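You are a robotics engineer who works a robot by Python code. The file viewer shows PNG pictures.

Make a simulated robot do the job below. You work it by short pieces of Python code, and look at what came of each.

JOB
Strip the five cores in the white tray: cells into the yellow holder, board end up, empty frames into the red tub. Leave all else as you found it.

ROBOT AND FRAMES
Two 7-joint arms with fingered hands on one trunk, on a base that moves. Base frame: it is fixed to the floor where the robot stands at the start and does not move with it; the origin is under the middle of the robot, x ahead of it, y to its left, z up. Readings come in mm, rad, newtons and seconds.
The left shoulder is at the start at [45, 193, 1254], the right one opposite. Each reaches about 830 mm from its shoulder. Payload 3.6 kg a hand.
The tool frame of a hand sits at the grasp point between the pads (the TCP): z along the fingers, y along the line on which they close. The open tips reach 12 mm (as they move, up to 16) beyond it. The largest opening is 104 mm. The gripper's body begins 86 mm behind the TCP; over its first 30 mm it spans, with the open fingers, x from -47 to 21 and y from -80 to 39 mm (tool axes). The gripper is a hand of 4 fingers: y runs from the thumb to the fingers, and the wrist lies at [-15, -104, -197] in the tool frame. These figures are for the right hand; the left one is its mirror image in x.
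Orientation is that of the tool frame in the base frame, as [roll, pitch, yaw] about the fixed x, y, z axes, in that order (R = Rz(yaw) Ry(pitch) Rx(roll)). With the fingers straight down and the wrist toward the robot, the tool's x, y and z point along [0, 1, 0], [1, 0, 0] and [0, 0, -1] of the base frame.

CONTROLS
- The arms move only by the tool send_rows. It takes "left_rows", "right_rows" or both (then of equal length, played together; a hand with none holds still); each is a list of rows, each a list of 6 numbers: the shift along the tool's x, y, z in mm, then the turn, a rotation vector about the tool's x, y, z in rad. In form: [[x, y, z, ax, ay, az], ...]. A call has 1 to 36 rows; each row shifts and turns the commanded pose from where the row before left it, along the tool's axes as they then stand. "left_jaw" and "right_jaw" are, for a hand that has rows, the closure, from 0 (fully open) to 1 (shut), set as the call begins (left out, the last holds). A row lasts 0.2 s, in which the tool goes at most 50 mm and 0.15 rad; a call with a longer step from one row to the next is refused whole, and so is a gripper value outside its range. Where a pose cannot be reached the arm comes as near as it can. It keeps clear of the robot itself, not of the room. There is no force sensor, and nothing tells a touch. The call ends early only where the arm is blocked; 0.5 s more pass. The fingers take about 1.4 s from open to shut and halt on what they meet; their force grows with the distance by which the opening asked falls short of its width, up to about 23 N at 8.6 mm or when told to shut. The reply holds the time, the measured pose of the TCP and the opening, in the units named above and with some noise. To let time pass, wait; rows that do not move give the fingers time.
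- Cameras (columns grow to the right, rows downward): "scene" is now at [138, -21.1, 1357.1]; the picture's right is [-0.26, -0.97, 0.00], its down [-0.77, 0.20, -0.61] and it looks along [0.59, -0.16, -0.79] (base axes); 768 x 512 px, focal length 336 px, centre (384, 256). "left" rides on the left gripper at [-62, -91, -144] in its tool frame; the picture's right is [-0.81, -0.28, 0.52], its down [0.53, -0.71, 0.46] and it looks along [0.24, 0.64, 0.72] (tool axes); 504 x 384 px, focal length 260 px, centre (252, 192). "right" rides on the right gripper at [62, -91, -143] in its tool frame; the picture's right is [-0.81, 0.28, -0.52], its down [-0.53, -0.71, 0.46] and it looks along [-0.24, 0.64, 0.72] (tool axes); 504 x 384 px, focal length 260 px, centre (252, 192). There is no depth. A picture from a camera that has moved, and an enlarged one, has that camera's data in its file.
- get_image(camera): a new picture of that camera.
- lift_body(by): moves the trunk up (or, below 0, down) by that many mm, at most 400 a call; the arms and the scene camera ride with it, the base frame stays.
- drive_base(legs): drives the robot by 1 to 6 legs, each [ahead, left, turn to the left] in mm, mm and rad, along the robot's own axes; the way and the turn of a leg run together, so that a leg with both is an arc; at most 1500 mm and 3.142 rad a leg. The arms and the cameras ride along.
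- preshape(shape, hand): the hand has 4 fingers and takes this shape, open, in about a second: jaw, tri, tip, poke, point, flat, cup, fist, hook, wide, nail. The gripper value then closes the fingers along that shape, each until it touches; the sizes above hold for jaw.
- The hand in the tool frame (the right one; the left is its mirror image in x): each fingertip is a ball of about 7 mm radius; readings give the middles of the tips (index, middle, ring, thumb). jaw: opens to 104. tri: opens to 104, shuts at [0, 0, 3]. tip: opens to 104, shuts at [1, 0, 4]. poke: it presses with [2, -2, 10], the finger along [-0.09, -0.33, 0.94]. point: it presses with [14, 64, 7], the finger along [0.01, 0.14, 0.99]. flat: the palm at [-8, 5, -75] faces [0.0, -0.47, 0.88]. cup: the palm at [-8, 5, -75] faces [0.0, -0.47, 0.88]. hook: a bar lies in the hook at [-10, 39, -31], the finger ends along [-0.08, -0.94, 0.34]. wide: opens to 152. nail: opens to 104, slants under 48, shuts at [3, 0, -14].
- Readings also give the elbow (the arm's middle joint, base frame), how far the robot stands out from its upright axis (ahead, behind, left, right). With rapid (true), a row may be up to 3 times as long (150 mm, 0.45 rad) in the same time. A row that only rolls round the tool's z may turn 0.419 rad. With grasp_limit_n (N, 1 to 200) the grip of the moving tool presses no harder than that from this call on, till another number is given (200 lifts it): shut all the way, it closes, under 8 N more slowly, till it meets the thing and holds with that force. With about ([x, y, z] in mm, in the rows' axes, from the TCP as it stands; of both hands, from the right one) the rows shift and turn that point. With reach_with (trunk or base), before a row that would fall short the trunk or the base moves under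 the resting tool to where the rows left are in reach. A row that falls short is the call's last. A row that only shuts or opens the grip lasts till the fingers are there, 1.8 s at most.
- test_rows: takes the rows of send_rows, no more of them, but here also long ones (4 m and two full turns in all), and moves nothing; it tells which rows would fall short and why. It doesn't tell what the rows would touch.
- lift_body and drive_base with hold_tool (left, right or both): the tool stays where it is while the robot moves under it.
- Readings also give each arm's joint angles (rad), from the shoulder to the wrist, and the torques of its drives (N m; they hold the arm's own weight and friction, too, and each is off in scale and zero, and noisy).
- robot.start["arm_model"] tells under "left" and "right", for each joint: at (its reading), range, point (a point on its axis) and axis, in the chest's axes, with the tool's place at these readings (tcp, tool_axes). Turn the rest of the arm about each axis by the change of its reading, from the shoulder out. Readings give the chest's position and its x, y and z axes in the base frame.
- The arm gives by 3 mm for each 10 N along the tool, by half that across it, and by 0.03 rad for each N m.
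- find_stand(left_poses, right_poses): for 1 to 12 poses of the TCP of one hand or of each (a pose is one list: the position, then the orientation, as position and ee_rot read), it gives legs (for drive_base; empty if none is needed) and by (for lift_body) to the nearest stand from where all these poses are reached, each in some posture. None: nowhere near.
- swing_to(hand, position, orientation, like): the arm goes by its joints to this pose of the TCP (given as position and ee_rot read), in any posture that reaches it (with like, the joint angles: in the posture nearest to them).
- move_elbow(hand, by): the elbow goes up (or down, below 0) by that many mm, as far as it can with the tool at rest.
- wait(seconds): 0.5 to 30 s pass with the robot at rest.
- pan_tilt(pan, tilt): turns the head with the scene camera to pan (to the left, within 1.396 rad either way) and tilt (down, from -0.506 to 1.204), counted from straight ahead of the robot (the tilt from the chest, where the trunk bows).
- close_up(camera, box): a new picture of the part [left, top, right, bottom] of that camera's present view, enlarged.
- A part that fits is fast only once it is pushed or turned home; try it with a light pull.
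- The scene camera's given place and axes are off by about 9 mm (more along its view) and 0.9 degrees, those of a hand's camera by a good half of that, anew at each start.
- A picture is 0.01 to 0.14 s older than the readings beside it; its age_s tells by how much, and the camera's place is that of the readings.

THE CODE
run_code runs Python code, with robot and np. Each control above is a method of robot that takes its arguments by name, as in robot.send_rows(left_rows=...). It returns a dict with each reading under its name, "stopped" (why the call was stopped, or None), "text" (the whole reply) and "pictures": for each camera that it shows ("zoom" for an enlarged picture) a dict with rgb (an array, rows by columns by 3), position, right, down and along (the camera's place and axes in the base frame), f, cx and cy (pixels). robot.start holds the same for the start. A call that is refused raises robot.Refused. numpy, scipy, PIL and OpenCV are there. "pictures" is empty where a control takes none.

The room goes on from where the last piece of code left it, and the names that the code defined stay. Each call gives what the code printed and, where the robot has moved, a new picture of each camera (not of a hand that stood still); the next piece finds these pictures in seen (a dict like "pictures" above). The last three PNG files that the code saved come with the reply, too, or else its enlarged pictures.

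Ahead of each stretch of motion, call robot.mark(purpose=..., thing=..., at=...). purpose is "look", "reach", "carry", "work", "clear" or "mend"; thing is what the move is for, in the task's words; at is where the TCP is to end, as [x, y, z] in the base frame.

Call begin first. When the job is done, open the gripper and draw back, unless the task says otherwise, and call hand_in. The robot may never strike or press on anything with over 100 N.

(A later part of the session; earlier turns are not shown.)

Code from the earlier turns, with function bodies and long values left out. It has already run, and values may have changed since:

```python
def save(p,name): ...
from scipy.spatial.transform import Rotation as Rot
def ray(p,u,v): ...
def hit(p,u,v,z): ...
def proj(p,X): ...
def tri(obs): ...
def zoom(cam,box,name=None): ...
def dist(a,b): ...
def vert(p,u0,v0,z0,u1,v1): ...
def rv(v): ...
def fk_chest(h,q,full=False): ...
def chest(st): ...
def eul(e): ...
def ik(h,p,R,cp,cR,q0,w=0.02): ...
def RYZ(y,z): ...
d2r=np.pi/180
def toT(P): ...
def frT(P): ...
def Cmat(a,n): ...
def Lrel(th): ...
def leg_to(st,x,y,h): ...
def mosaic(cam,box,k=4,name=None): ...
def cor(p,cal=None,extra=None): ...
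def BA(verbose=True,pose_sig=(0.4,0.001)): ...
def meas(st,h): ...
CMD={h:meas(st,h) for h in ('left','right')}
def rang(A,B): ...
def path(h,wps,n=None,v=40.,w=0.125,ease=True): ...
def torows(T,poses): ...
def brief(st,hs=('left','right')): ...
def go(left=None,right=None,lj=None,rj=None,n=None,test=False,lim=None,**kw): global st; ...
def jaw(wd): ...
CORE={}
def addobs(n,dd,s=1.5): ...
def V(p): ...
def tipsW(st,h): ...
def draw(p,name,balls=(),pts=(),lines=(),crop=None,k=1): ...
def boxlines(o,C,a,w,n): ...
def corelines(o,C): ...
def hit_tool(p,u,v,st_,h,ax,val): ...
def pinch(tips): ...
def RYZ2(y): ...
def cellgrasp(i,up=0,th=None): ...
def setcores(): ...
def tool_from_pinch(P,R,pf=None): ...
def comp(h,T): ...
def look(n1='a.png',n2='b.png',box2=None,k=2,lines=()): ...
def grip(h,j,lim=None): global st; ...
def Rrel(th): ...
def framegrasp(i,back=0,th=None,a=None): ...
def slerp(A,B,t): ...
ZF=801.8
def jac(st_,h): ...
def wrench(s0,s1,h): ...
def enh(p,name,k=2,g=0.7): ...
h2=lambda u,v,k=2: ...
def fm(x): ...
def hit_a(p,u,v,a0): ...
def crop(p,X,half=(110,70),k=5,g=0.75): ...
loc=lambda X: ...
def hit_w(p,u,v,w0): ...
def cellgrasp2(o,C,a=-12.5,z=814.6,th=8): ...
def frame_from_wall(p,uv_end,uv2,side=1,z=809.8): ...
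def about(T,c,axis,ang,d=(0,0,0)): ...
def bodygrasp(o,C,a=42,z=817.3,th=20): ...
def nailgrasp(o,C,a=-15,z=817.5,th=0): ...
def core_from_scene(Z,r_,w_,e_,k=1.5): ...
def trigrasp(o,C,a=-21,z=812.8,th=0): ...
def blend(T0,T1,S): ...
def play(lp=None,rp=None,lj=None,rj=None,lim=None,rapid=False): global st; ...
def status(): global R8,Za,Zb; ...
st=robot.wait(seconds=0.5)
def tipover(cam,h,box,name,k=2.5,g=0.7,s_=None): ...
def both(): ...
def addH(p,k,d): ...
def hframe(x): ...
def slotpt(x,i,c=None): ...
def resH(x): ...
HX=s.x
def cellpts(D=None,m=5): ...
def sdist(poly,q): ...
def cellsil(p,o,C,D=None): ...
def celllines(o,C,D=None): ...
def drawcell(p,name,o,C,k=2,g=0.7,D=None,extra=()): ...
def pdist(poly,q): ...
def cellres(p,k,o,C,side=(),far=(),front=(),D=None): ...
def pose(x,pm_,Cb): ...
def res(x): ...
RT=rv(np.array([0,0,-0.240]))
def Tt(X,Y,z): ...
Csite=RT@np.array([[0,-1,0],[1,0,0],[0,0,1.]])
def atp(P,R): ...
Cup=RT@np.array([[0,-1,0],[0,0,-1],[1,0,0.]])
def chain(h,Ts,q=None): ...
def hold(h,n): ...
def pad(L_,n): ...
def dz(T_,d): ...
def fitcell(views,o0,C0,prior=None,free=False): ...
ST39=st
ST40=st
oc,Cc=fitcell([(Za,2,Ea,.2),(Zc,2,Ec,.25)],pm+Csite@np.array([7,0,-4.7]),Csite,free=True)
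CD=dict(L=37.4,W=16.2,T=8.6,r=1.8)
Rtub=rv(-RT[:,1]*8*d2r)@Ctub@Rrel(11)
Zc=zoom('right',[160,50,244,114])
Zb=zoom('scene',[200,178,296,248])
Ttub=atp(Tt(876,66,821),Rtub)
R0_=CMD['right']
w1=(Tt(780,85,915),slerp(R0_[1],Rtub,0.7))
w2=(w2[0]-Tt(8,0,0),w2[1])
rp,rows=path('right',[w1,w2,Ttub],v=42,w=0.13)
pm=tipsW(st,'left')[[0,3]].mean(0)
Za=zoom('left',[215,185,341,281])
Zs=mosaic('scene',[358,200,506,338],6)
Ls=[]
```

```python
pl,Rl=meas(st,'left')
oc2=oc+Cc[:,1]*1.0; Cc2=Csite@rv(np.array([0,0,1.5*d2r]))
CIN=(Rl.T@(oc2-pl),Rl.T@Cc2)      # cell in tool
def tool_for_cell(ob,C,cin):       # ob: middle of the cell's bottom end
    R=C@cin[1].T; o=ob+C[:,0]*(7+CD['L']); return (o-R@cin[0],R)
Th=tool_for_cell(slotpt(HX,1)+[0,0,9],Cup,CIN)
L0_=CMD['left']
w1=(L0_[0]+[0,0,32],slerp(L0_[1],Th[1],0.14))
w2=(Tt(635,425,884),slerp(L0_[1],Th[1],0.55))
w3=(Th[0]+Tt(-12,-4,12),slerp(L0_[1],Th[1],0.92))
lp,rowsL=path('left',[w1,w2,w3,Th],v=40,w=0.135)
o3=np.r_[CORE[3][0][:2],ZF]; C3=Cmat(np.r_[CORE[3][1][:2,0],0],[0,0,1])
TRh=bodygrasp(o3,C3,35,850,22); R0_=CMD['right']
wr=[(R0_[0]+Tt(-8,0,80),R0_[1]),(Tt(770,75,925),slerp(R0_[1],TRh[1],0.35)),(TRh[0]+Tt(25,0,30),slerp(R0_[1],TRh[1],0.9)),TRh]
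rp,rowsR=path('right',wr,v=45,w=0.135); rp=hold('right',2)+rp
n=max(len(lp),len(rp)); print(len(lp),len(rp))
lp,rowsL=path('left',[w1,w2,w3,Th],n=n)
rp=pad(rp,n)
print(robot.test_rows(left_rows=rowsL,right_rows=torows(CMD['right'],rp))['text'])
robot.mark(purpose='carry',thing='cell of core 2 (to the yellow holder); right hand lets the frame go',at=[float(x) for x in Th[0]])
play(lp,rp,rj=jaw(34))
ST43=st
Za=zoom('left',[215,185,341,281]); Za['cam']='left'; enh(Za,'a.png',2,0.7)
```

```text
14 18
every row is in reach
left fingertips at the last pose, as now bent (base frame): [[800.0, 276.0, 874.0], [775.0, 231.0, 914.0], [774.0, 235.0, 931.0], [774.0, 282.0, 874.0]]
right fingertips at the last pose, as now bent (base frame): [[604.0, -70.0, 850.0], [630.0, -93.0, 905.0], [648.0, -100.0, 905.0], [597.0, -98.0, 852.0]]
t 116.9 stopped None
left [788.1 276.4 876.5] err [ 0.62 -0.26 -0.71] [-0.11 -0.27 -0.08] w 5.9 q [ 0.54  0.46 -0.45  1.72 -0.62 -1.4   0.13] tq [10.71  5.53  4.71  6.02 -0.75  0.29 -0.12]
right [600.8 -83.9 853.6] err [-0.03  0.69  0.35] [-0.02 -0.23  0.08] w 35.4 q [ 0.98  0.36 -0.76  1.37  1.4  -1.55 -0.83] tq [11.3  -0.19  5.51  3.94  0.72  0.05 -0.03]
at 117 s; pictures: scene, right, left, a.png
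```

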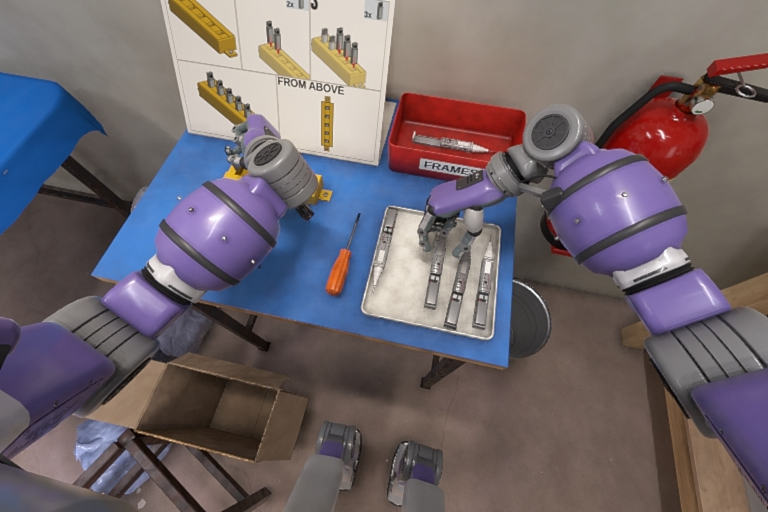

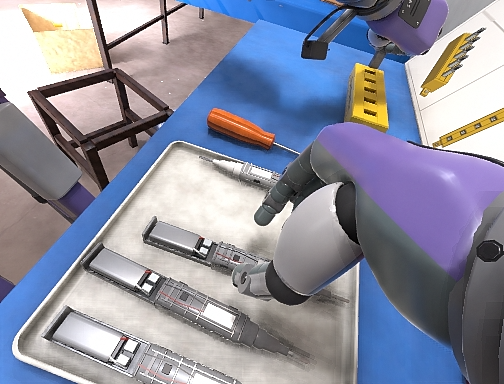

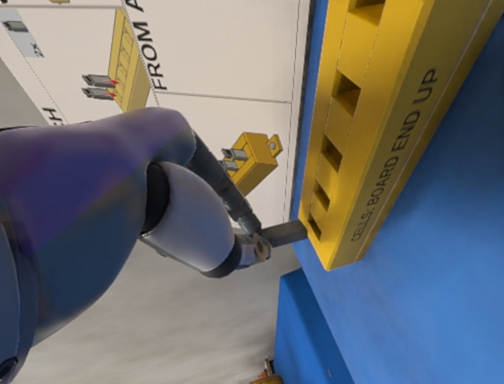

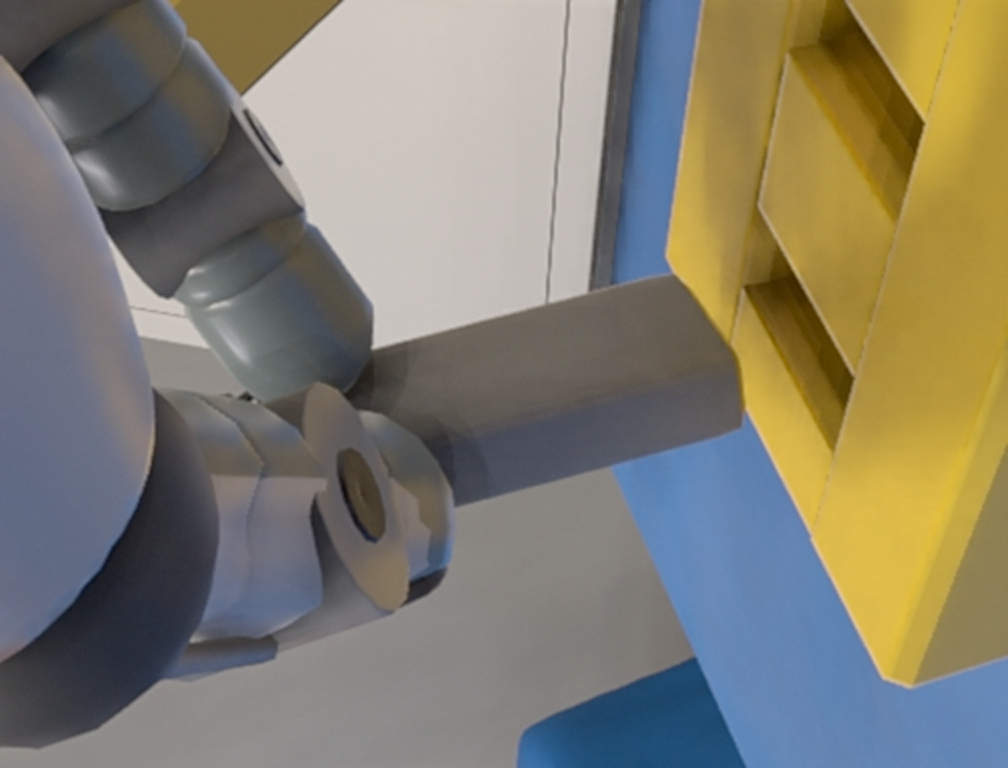

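```python
print(st['left_fingertips'])
Zc=zoom('right',[336,20,420,84]); Zc['cam']='right'; enh(Zc,'b.png',2.4,0.7)
Za=zoom('left',[245,190,329,254]); Za['cam']='left'; enh(Za,'a.png',2.4,0.6)
Zb=zoom('scene',[205,125,301,189]); Zb['cam']='scene'; enh(Zb,'c.png',1.5,0.7)
```

```text
[[-1.6, 8.5, 3.9], [8.6, -2.6, -58.6], [24.6, -3.0, -66.0], [-0.6, -9.0, 3.6]]
at 117 s; pictures: b.png, a.png, c.png
```

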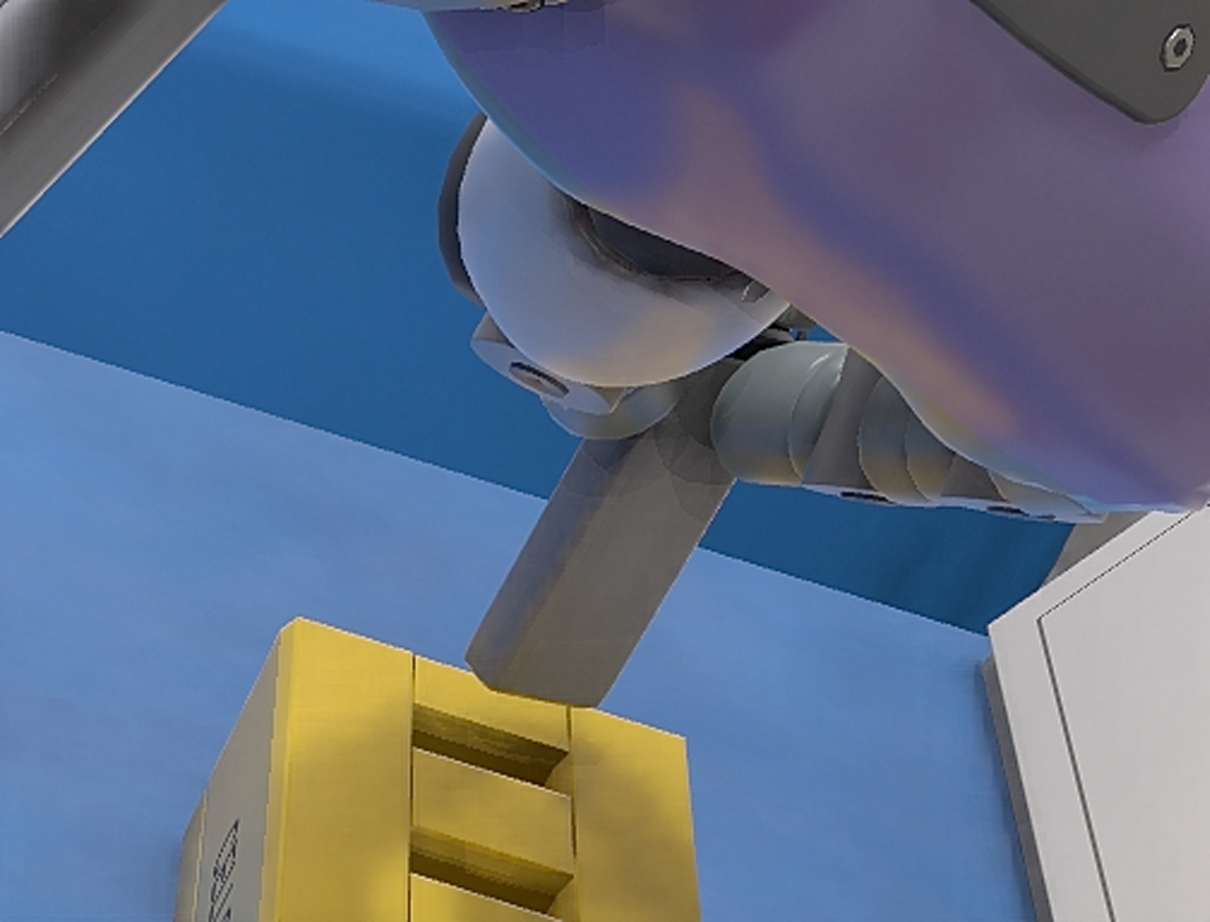

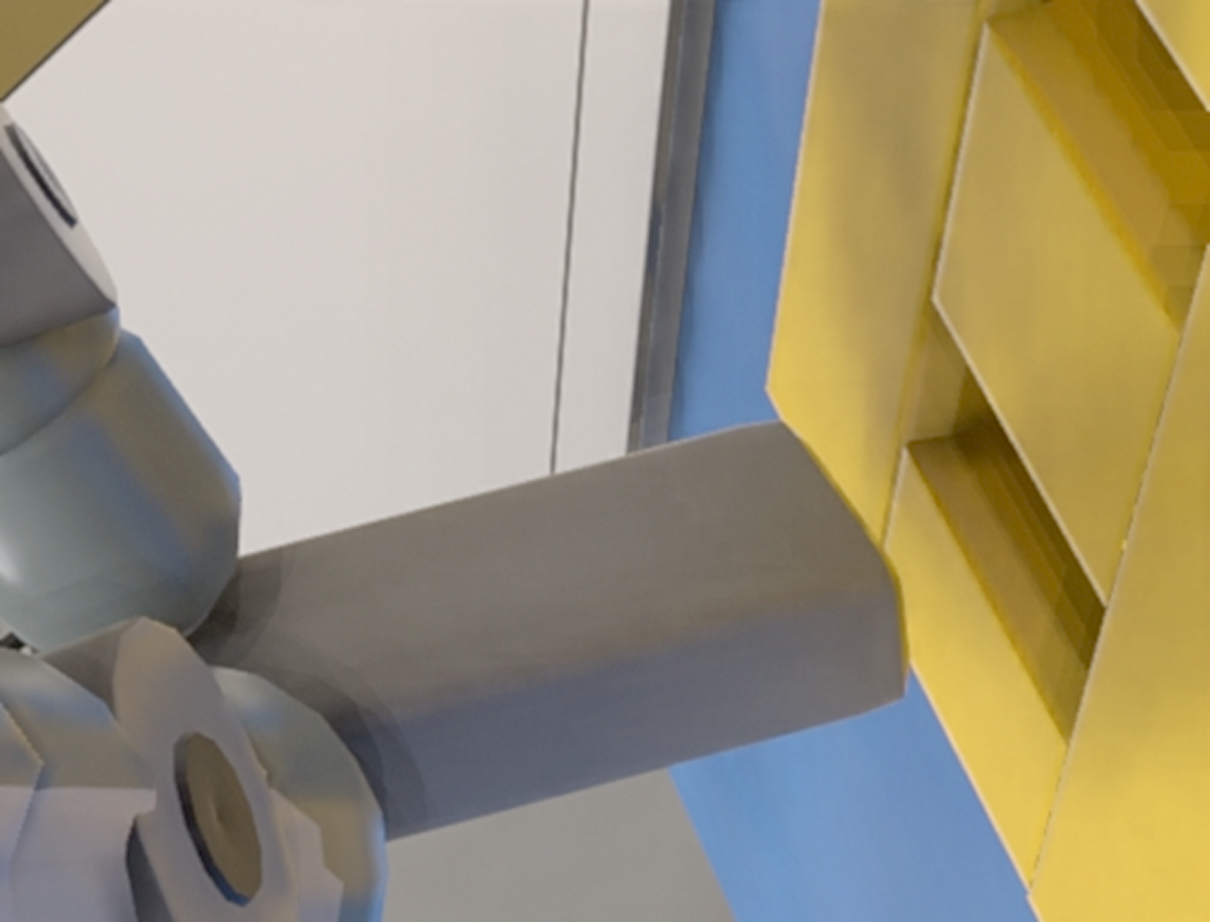

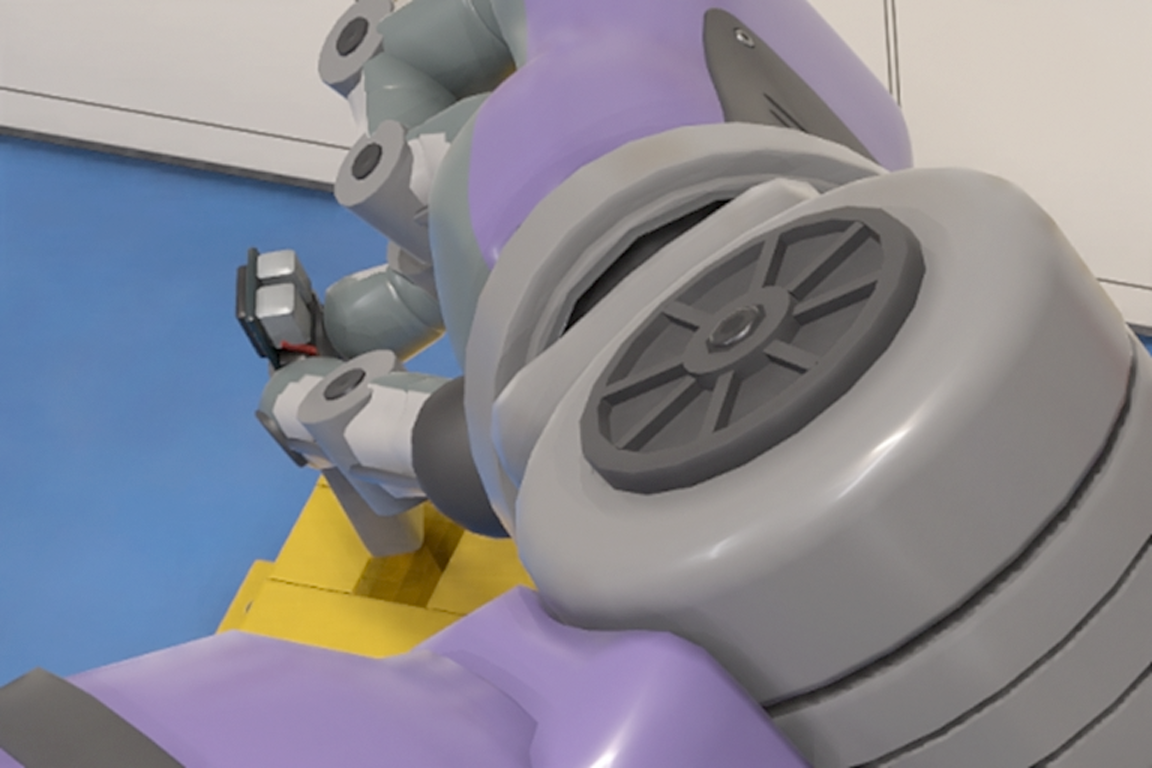

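```python
def align(p,k,d):
    e=np.array([np.array(h2(*uv,k))-proj(V(p),slotpt(HX,i,c)) for (i,c),uv in d.items()])
    sc_=np.linalg.norm(slotpt(HX,list(d)[0][0])-np.array(p['position']))/p['f']
    print(p['cam'],'offset mm',(e.mean(0)*sc_).round(2),'sd',(e.std(0)*sc_).round(2))
    q=dict(p); q['cx']=p['cx']+e.mean(0)[0]; q['cy']=p['cy']+e.mean(0)[1]; return q
Za2=align(Za,2.4,{(1,'FR'):(934,301),(1,'FL'):(908,444),(1,'NR'):(1107,606),(1,'NL'):(1068,742),(2,'FL'):(990,18),(2,'NL'):(1183,330)})
Zc2=align(Zc,2.4,{(1,'NL'):(414,700),(1,'FL'):(569,749),(1,'NR'):(413,748),(1,'FR'):(570,797),(2,'NL'):(412,823),(2,'FL'):(572,874),(2,'NR'):(411,874)})
Zb2=align(Zb,1.5,{(1,'NL'):(356,594),(1,'NR'):(426,607)})
Ea=dict(side=[(245,555),(550,475),(740,427),(870,708),(670,768),(392,836)],far=[(780,421),(820,465),(885,555),(902,610),(905,692)])
Ec=dict(side=[(585,440),(548,498),(470,645),(735,482),(700,548),(610,692)],far=[(467,660),(488,685),(540,698),(595,706)])
Eb=dict(side=[(325,478),(365,548)],far=[(372,555),(395,556),(420,547)])
pl,Rl=meas(st,'left')
for r0 in (0,25,-25):
    oc,Cc=fitcell([(Za2,2.4,Ea,.2),(Zc2,2.4,Ec,.25),(Zb2,1.5,Eb,.4)],pl+Rl@CIN[0],Cup@rv(np.array([r0*d2r,0,0])))
    ob=oc-Cc[:,0]*(7+CD['L'])
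    print('bottom rel slot',(RT.T@(ob-slotpt(HX,1))).round(1),'rot (table axes)',(RT.T@Rot.from_matrix(Cc@Cup.T).as_rotvec()/d2r).round(1),'tips in cell',((tipsW(st,'left')[[0,3]]-oc)@Cc).round(1).tolist())
    if r0==25: best=(oc,Cc)
oc,Cc=best
drawcell(Za2,'a.png',oc,Cc,k=2); drawcell(Zc2,'b.png',oc,Cc,k=2); drawcell(Zb2,'c.png',oc,Cc,k=1.3)
```

```text
left offset mm [-0.2  -0.71] sd [0.14 0.32]
right offset mm [ 2.11 -0.66] sd [0.14 0.28]
scene offset mm [-0.04  0.63] sd [0.35 0.05]
shift [-0.  -1.5 -1.1] rot [24.5  0.4 -2. ] [] rms 0.96
bottom rel slot [0.7 0.4 8.3] rot (table axes) [-0.4  2.  24.5] tips in cell [[-10.9, -5.1, 8.9], [-10.5, 10.7, 1.3]]
shift [-0.  -1.8 -0.4] rot [-0.4  0.  -2. ] [] rms 0.92
bottom rel slot [0.7 0.4 8.3] rot (table axes) [-0.4  2.  24.6] tips in cell [[-10.9, -5.1, 8.9], [-10.5, 10.7, 1.3]]
shift [-0.3 -0.1 -2.7] rot [-7.4  5.9  0.7] [] rms 2.98
bottom rel slot [ 0.2 -2.   8.3] rot (table axes) [ -6.    0.6 -32.4] tips in cell [[-11.2, -10.7, 0.8], [-10.8, 4.2, 9.9]]
at 117 s; pictures: a.png, b.png, c.png
```

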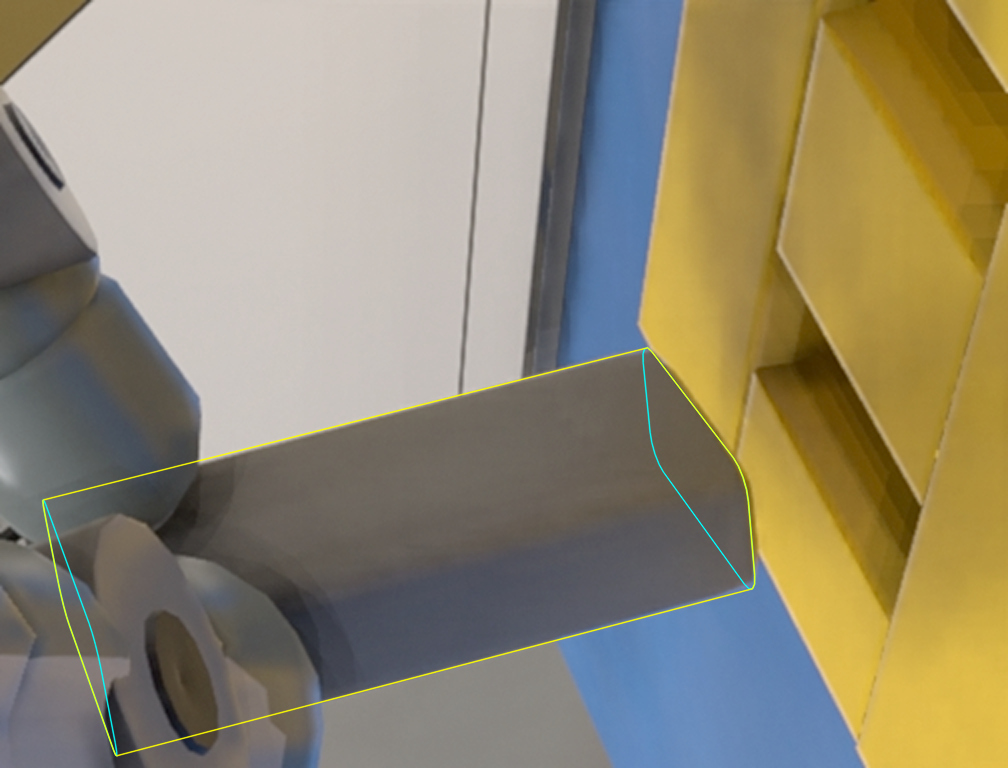

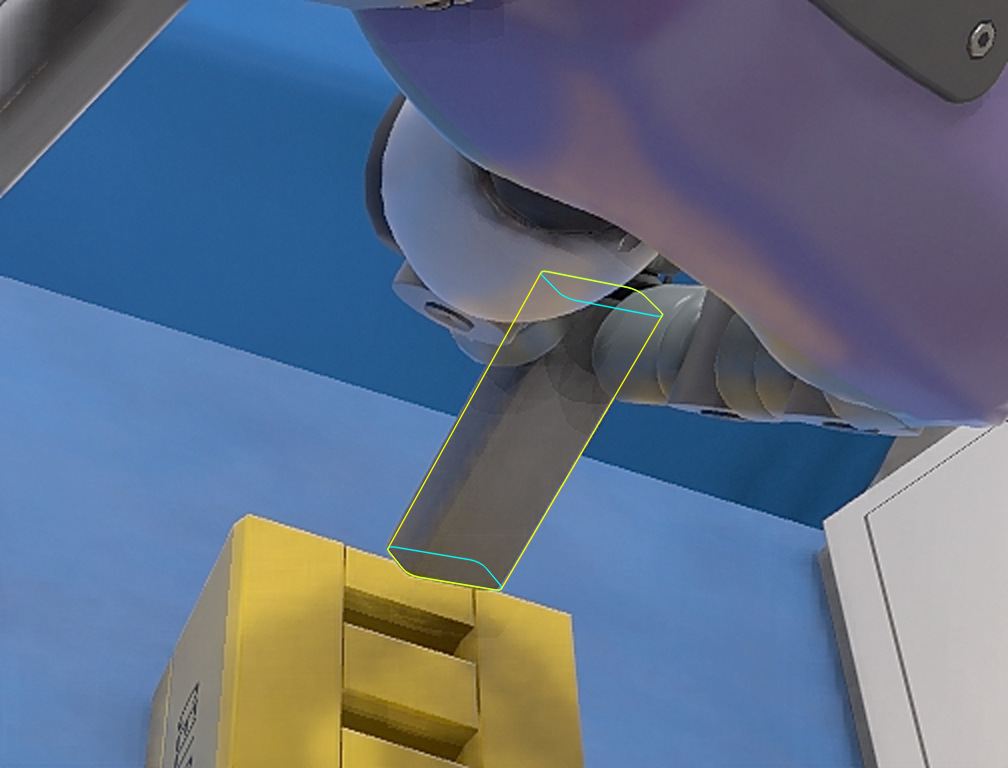

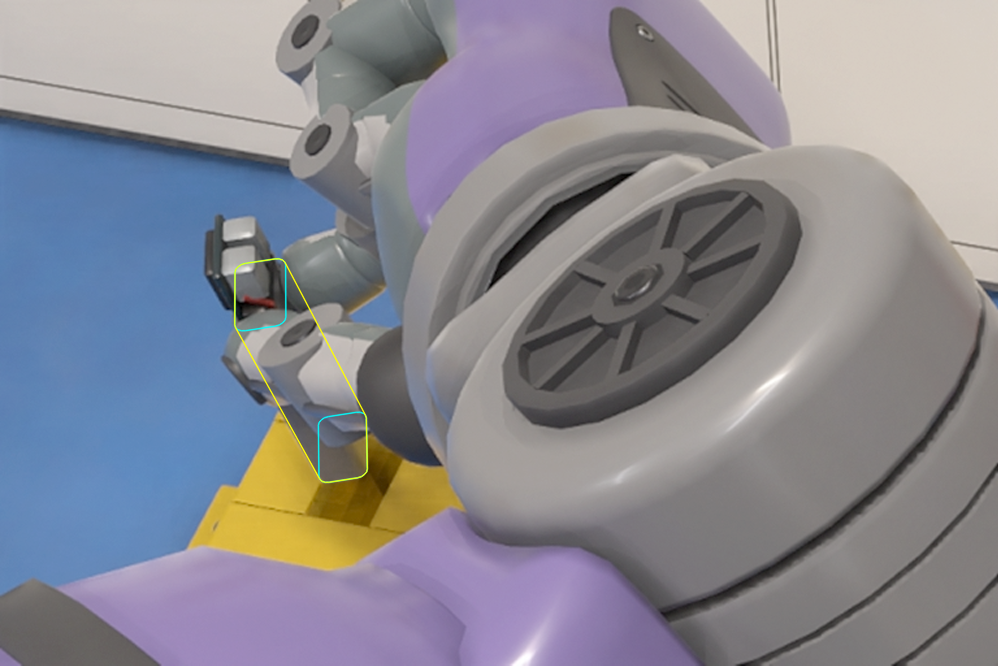

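```python
CINn=(Rl.T@(oc-pl),Rl.T@Cc)
def cellpath(S,i,oc,Cc,cin):
    ob=oc-Cc[:,0]*(7+CD['L']); s0=slotpt(HX,i); out=[]
    for s_,h_ in S:
        C_=slerp(Cc,Cup,s_); b=ob+(s0-ob)*s_; b[2]=s0[2]+h_
        out.append(comp('left',tool_for_cell(b,C_,cin)))
    return out
lp=cellpath([(0.33,7.5),(0.66,6),(0.99,4),(1,1),(1,-5),(1,-11)],1,oc,Cc,CINn)
print(robot.test_rows(left_rows=torows(CMD['left'],lp))['text'])
robot.mark(purpose='carry',thing='cell of core 2 (into the yellow holder)',at=[float(x) for x in lp[-1][0]])
play(lp,None)
ST44=st; print(st['left_fingertips'],wrench(ST43,st,'left')[0].round(1))
def views():
    global Za,Zb,Zc
    Za=zoom('left',[230,175,356,271]); Za['cam']='left'; enh(Za,'a.png',2,0.6)
    r=robot.get_image(camera='right')['pictures']['right']; r['cam']='right'; u=proj(V(r),slotpt(HX,SL)+[0,0,15])
    x0=np.clip(u[0]-42,0,420); y0=np.clip(u[1]-32,0,320)
    Zc=zoom('right',[x0,y0,x0+84,y0+64]); Zc['cam']='right'; enh(Zc,'b.png',2,0.7)
    r=robot.get_image(camera='scene')['pictures']['scene']; r['cam']='scene'; u=proj(V(r),slotpt(HX,SL)+[0,0,20])
    Zb=zoom('scene',[u[0]-48,u[1]-32,u[0]+48,u[1]+32]); Zb['cam']='scene'; enh(Zb,'c.png',1.3,0.7)
SL=1; views()
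```

```text
every row is in reach
left fingertips at the last pose, as now bent (base frame): [[792.0, 274.0, 855.0], [750.0, 243.0, 894.0], [751.0, 245.0, 911.0], [777.0, 285.0, 855.0]]
t 118.4 stopped None
left [782.4 276.2 856.6] err [ 0.2  -1.75 -1.2 ] [-0.26  0.03 -0.14] w 6.2 q [ 0.32  0.71 -0.45  1.85 -0.53 -0.96  0.16] tq [ 7.35  8.87  5.8   5.94 -0.75  0.29 -0.12]
[[-1.2, 8.1, 4.3], [8.6, -2.6, -58.6], [24.6, -3.0, -66.0], [-0.6, -9.0, 3.6]] [-0.2 -1.4  0.5]
at 118 s; pictures: scene, left, a.png, b.png, c.png
```

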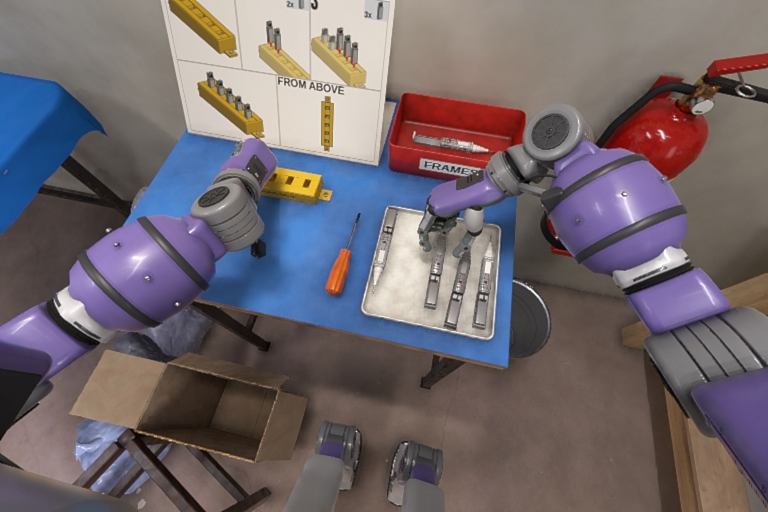

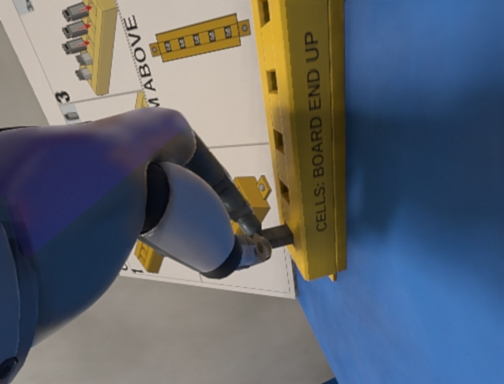

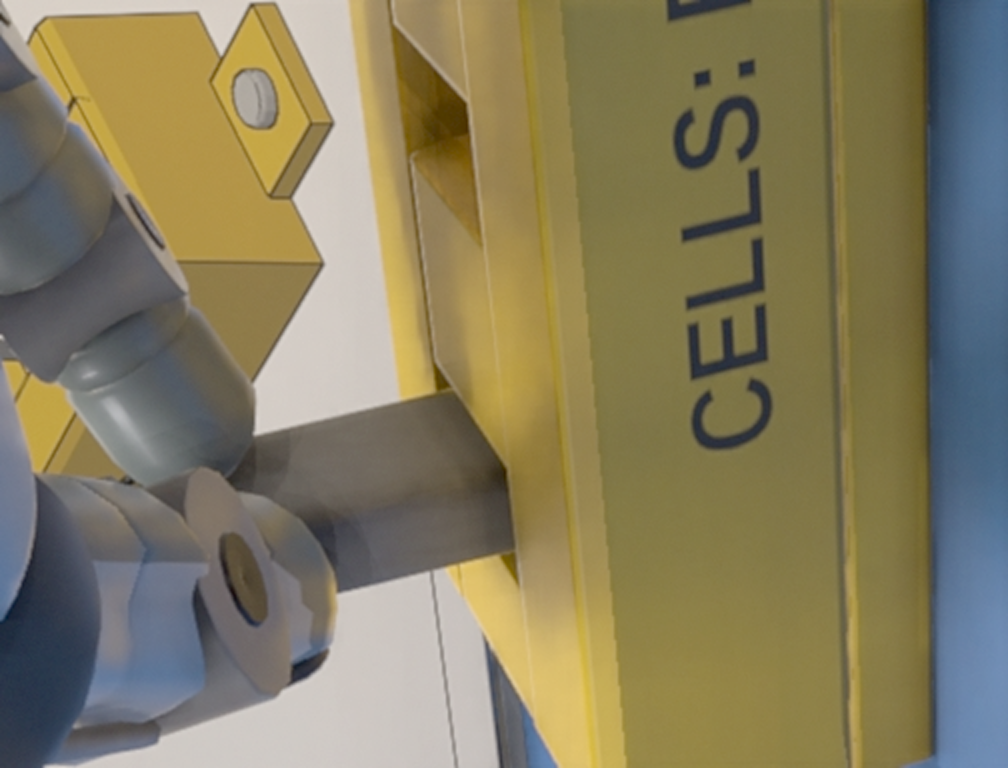

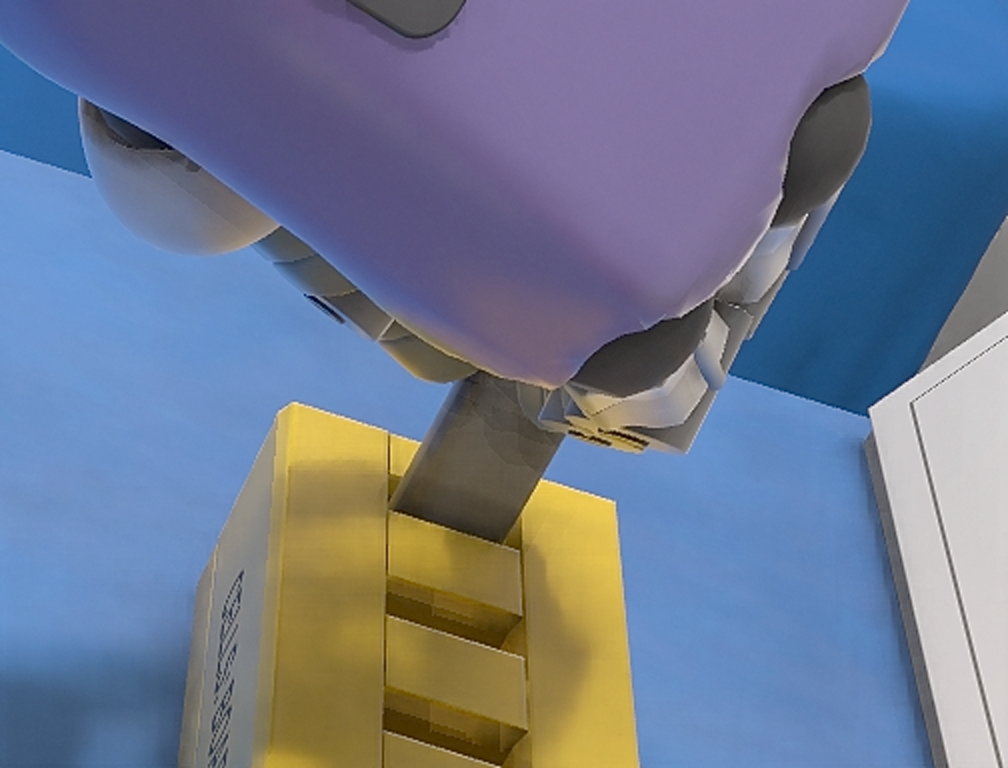

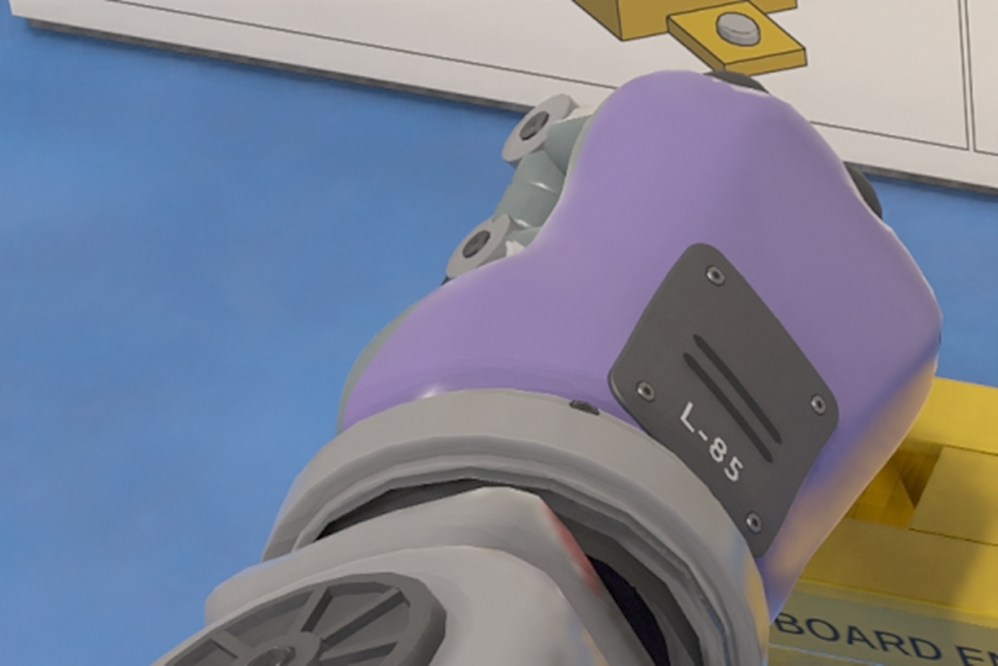

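```python
print(np.round(Za['position'],1))
L0_=CMD['left']; sh=Tt(0.3,0.6,0)
play([(L0_[0]+sh+[0,0,-d],L0_[1]) for d in (5,10,12)],None)
ST45=st; print(st['left_fingertips'],wrench(ST44,st,'left')[0].round(1), tipsW(st,'left')[[0,3]].round(1))
views()
```

```text
[615.4 213.6 870.4]
t 119.3 stopped None
left [782.4 278.  845.2] err [-0.23 -0.46 -0.6 ] [-0.14  0.01 -0.04] w 6.1 q [ 0.32  0.69 -0.45  1.81 -0.56 -0.94  0.19] tq [ 6.29  8.08  5.02  4.8  -0.28  0.16 -0.1 ]
[[-0.7, 10.0, 3.9], [8.6, -2.6, -58.6], [24.6, -3.0, -66.0], [-0.2, -10.2, 3.0]] [-0.2 -0.4  3. ] [[792.2 274.1 843. ]
 [776.1 286.3 843.2]]
at 119 s; pictures: scene, left, a.png, b.png, c.png
```

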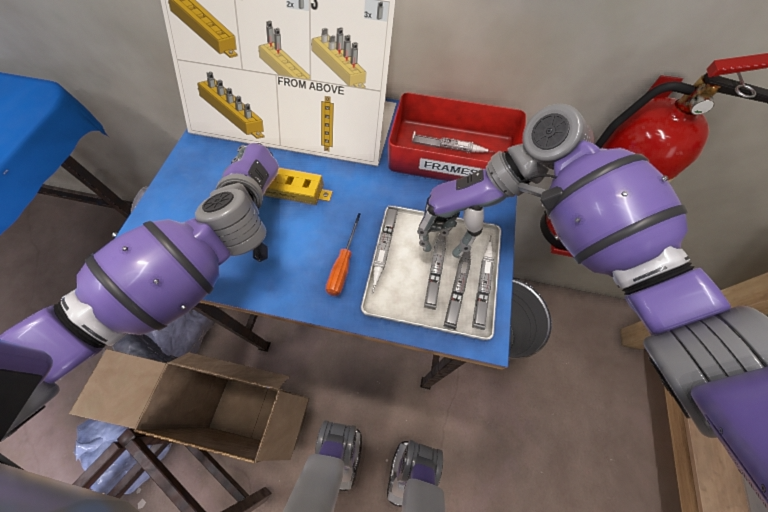

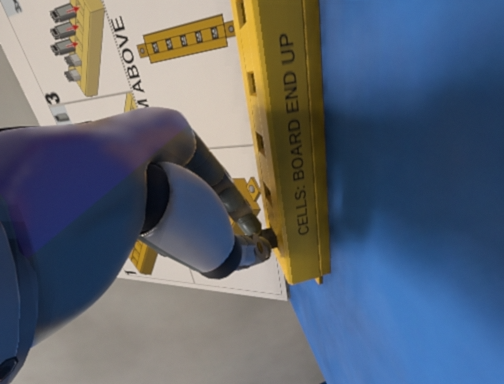

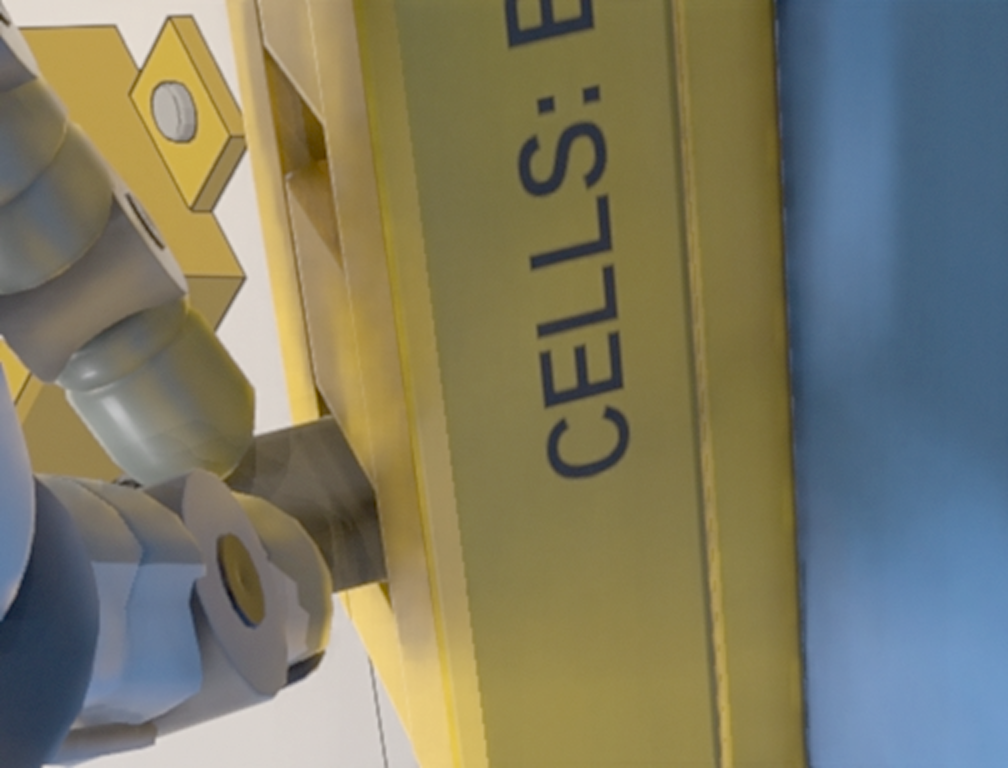

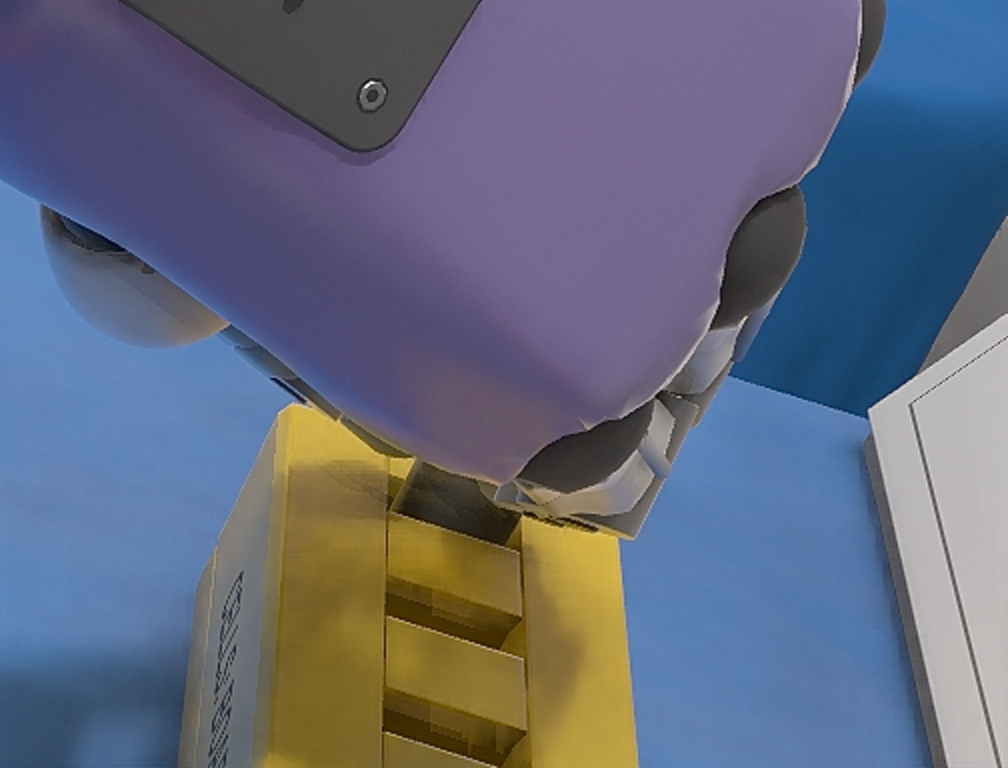

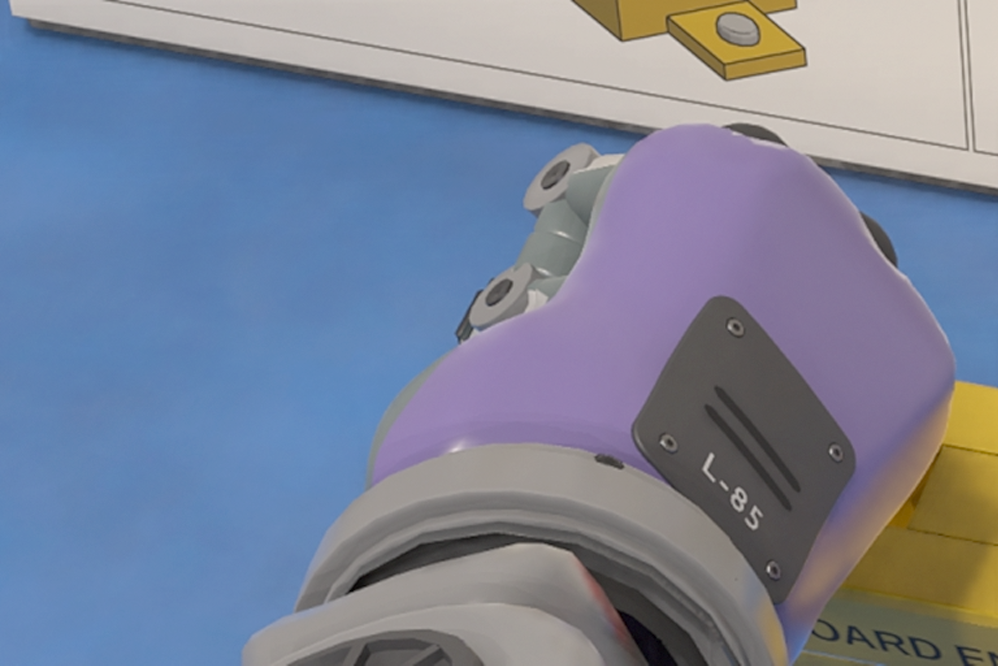

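```python
L0_=CMD['left']
robot.mark(purpose='work',thing='seat the cell in the yellow holder',at=[782.,278.,841.])
play([dz(L0_,-3),dz(L0_,-5)],None)
ST46=st; print(st['left_fingertips'],wrench(ST44,st,'left')[0].round(1), tipsW(st,'left')[[0,3]].round(1))
Za=zoom('left',[230,175,356,271]); Za['cam']='left'; enh(Za,'a.png',2,0.6)
```

```text
t 120.2 stopped None
left [782.6 277.2 839.5] err [-0.03 -1.26 -1.3 ] [-0.2   0.02 -0.09] w 0.5 q [ 0.32  0.68 -0.46  1.8  -0.57 -0.93  0.2 ] tq [ 8.3   9.44  6.1   4.79 -0.76  0.01 -0.2 ]
[[-0.6, 5.7, 3.5], [8.0, -4.4, -47.0], [25.5, -7.3, -55.7], [0.8, -10.1, 3.0]] [-2.5 -2.   1.5] [[788.8 275.7 837.4]
 [776.6 285.8 838.4]]
at 120 s; pictures: scene, left, a.png
```

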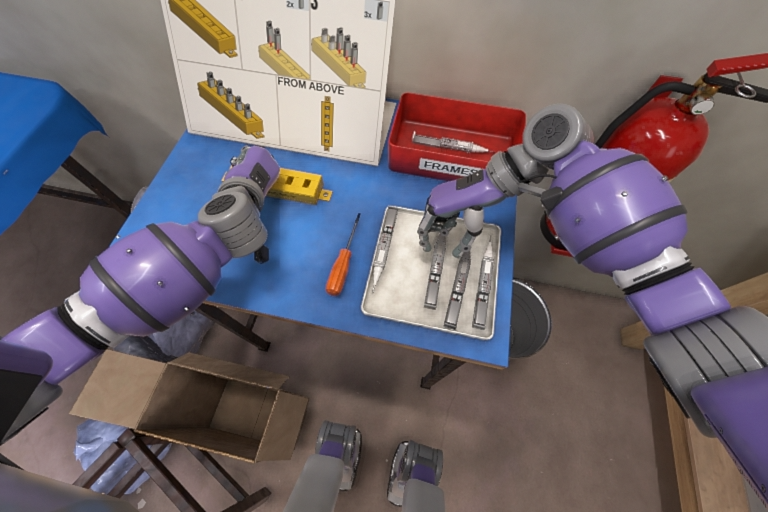

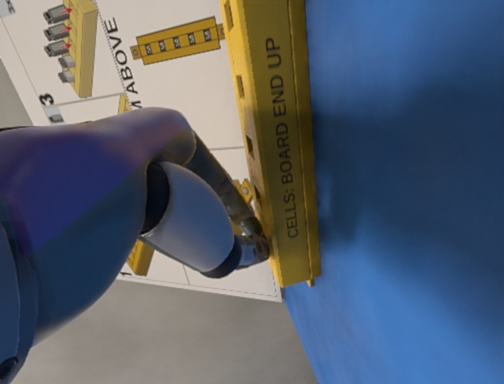

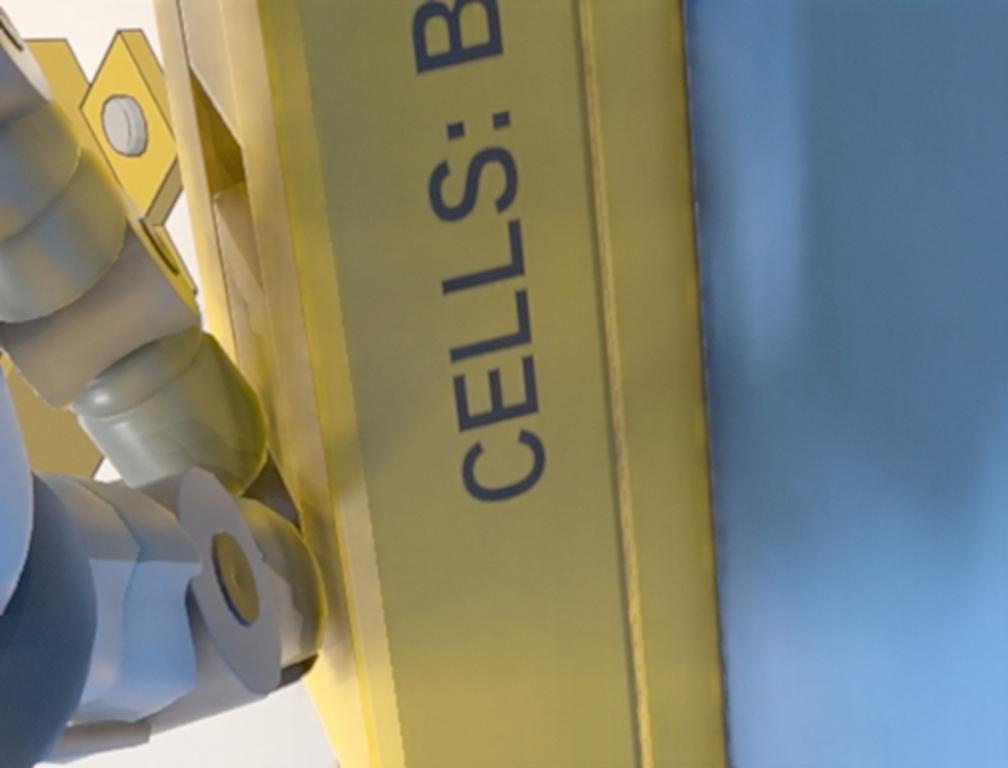

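```python
L0_=CMD['left']
robot.mark(purpose='clear',thing='cell in the yellow holder',at=[760.,255.,880.])
zt=L0_[1][:,2]
play([(L0_[0]-zt*a_+[0,0,b_],L0_[1]) for a_,b_ in ((0,1),(5,5),(16,14),(26,22),(30,25))],None,lj=jaw(26))
ST47=st
views()
Za=zoom('left',[235,185,361,281]); Za['cam']='left'; enh(Za,'a.png',2,0.6)
```

```text
t 121.7 stopped None
left [766.5 258.4 879. ] err [ 0.52  0.08 -1.52] [-0.2   0.02 -0.09] w 21.9 q [ 0.31  0.71 -0.47  1.97 -0.51 -1.07  0.12] tq [ 7.92  8.05  5.55  6.07 -0.69  0.15 -0.17]
at 122 s; pictures: scene, left, b.png, c.png, a.png
```

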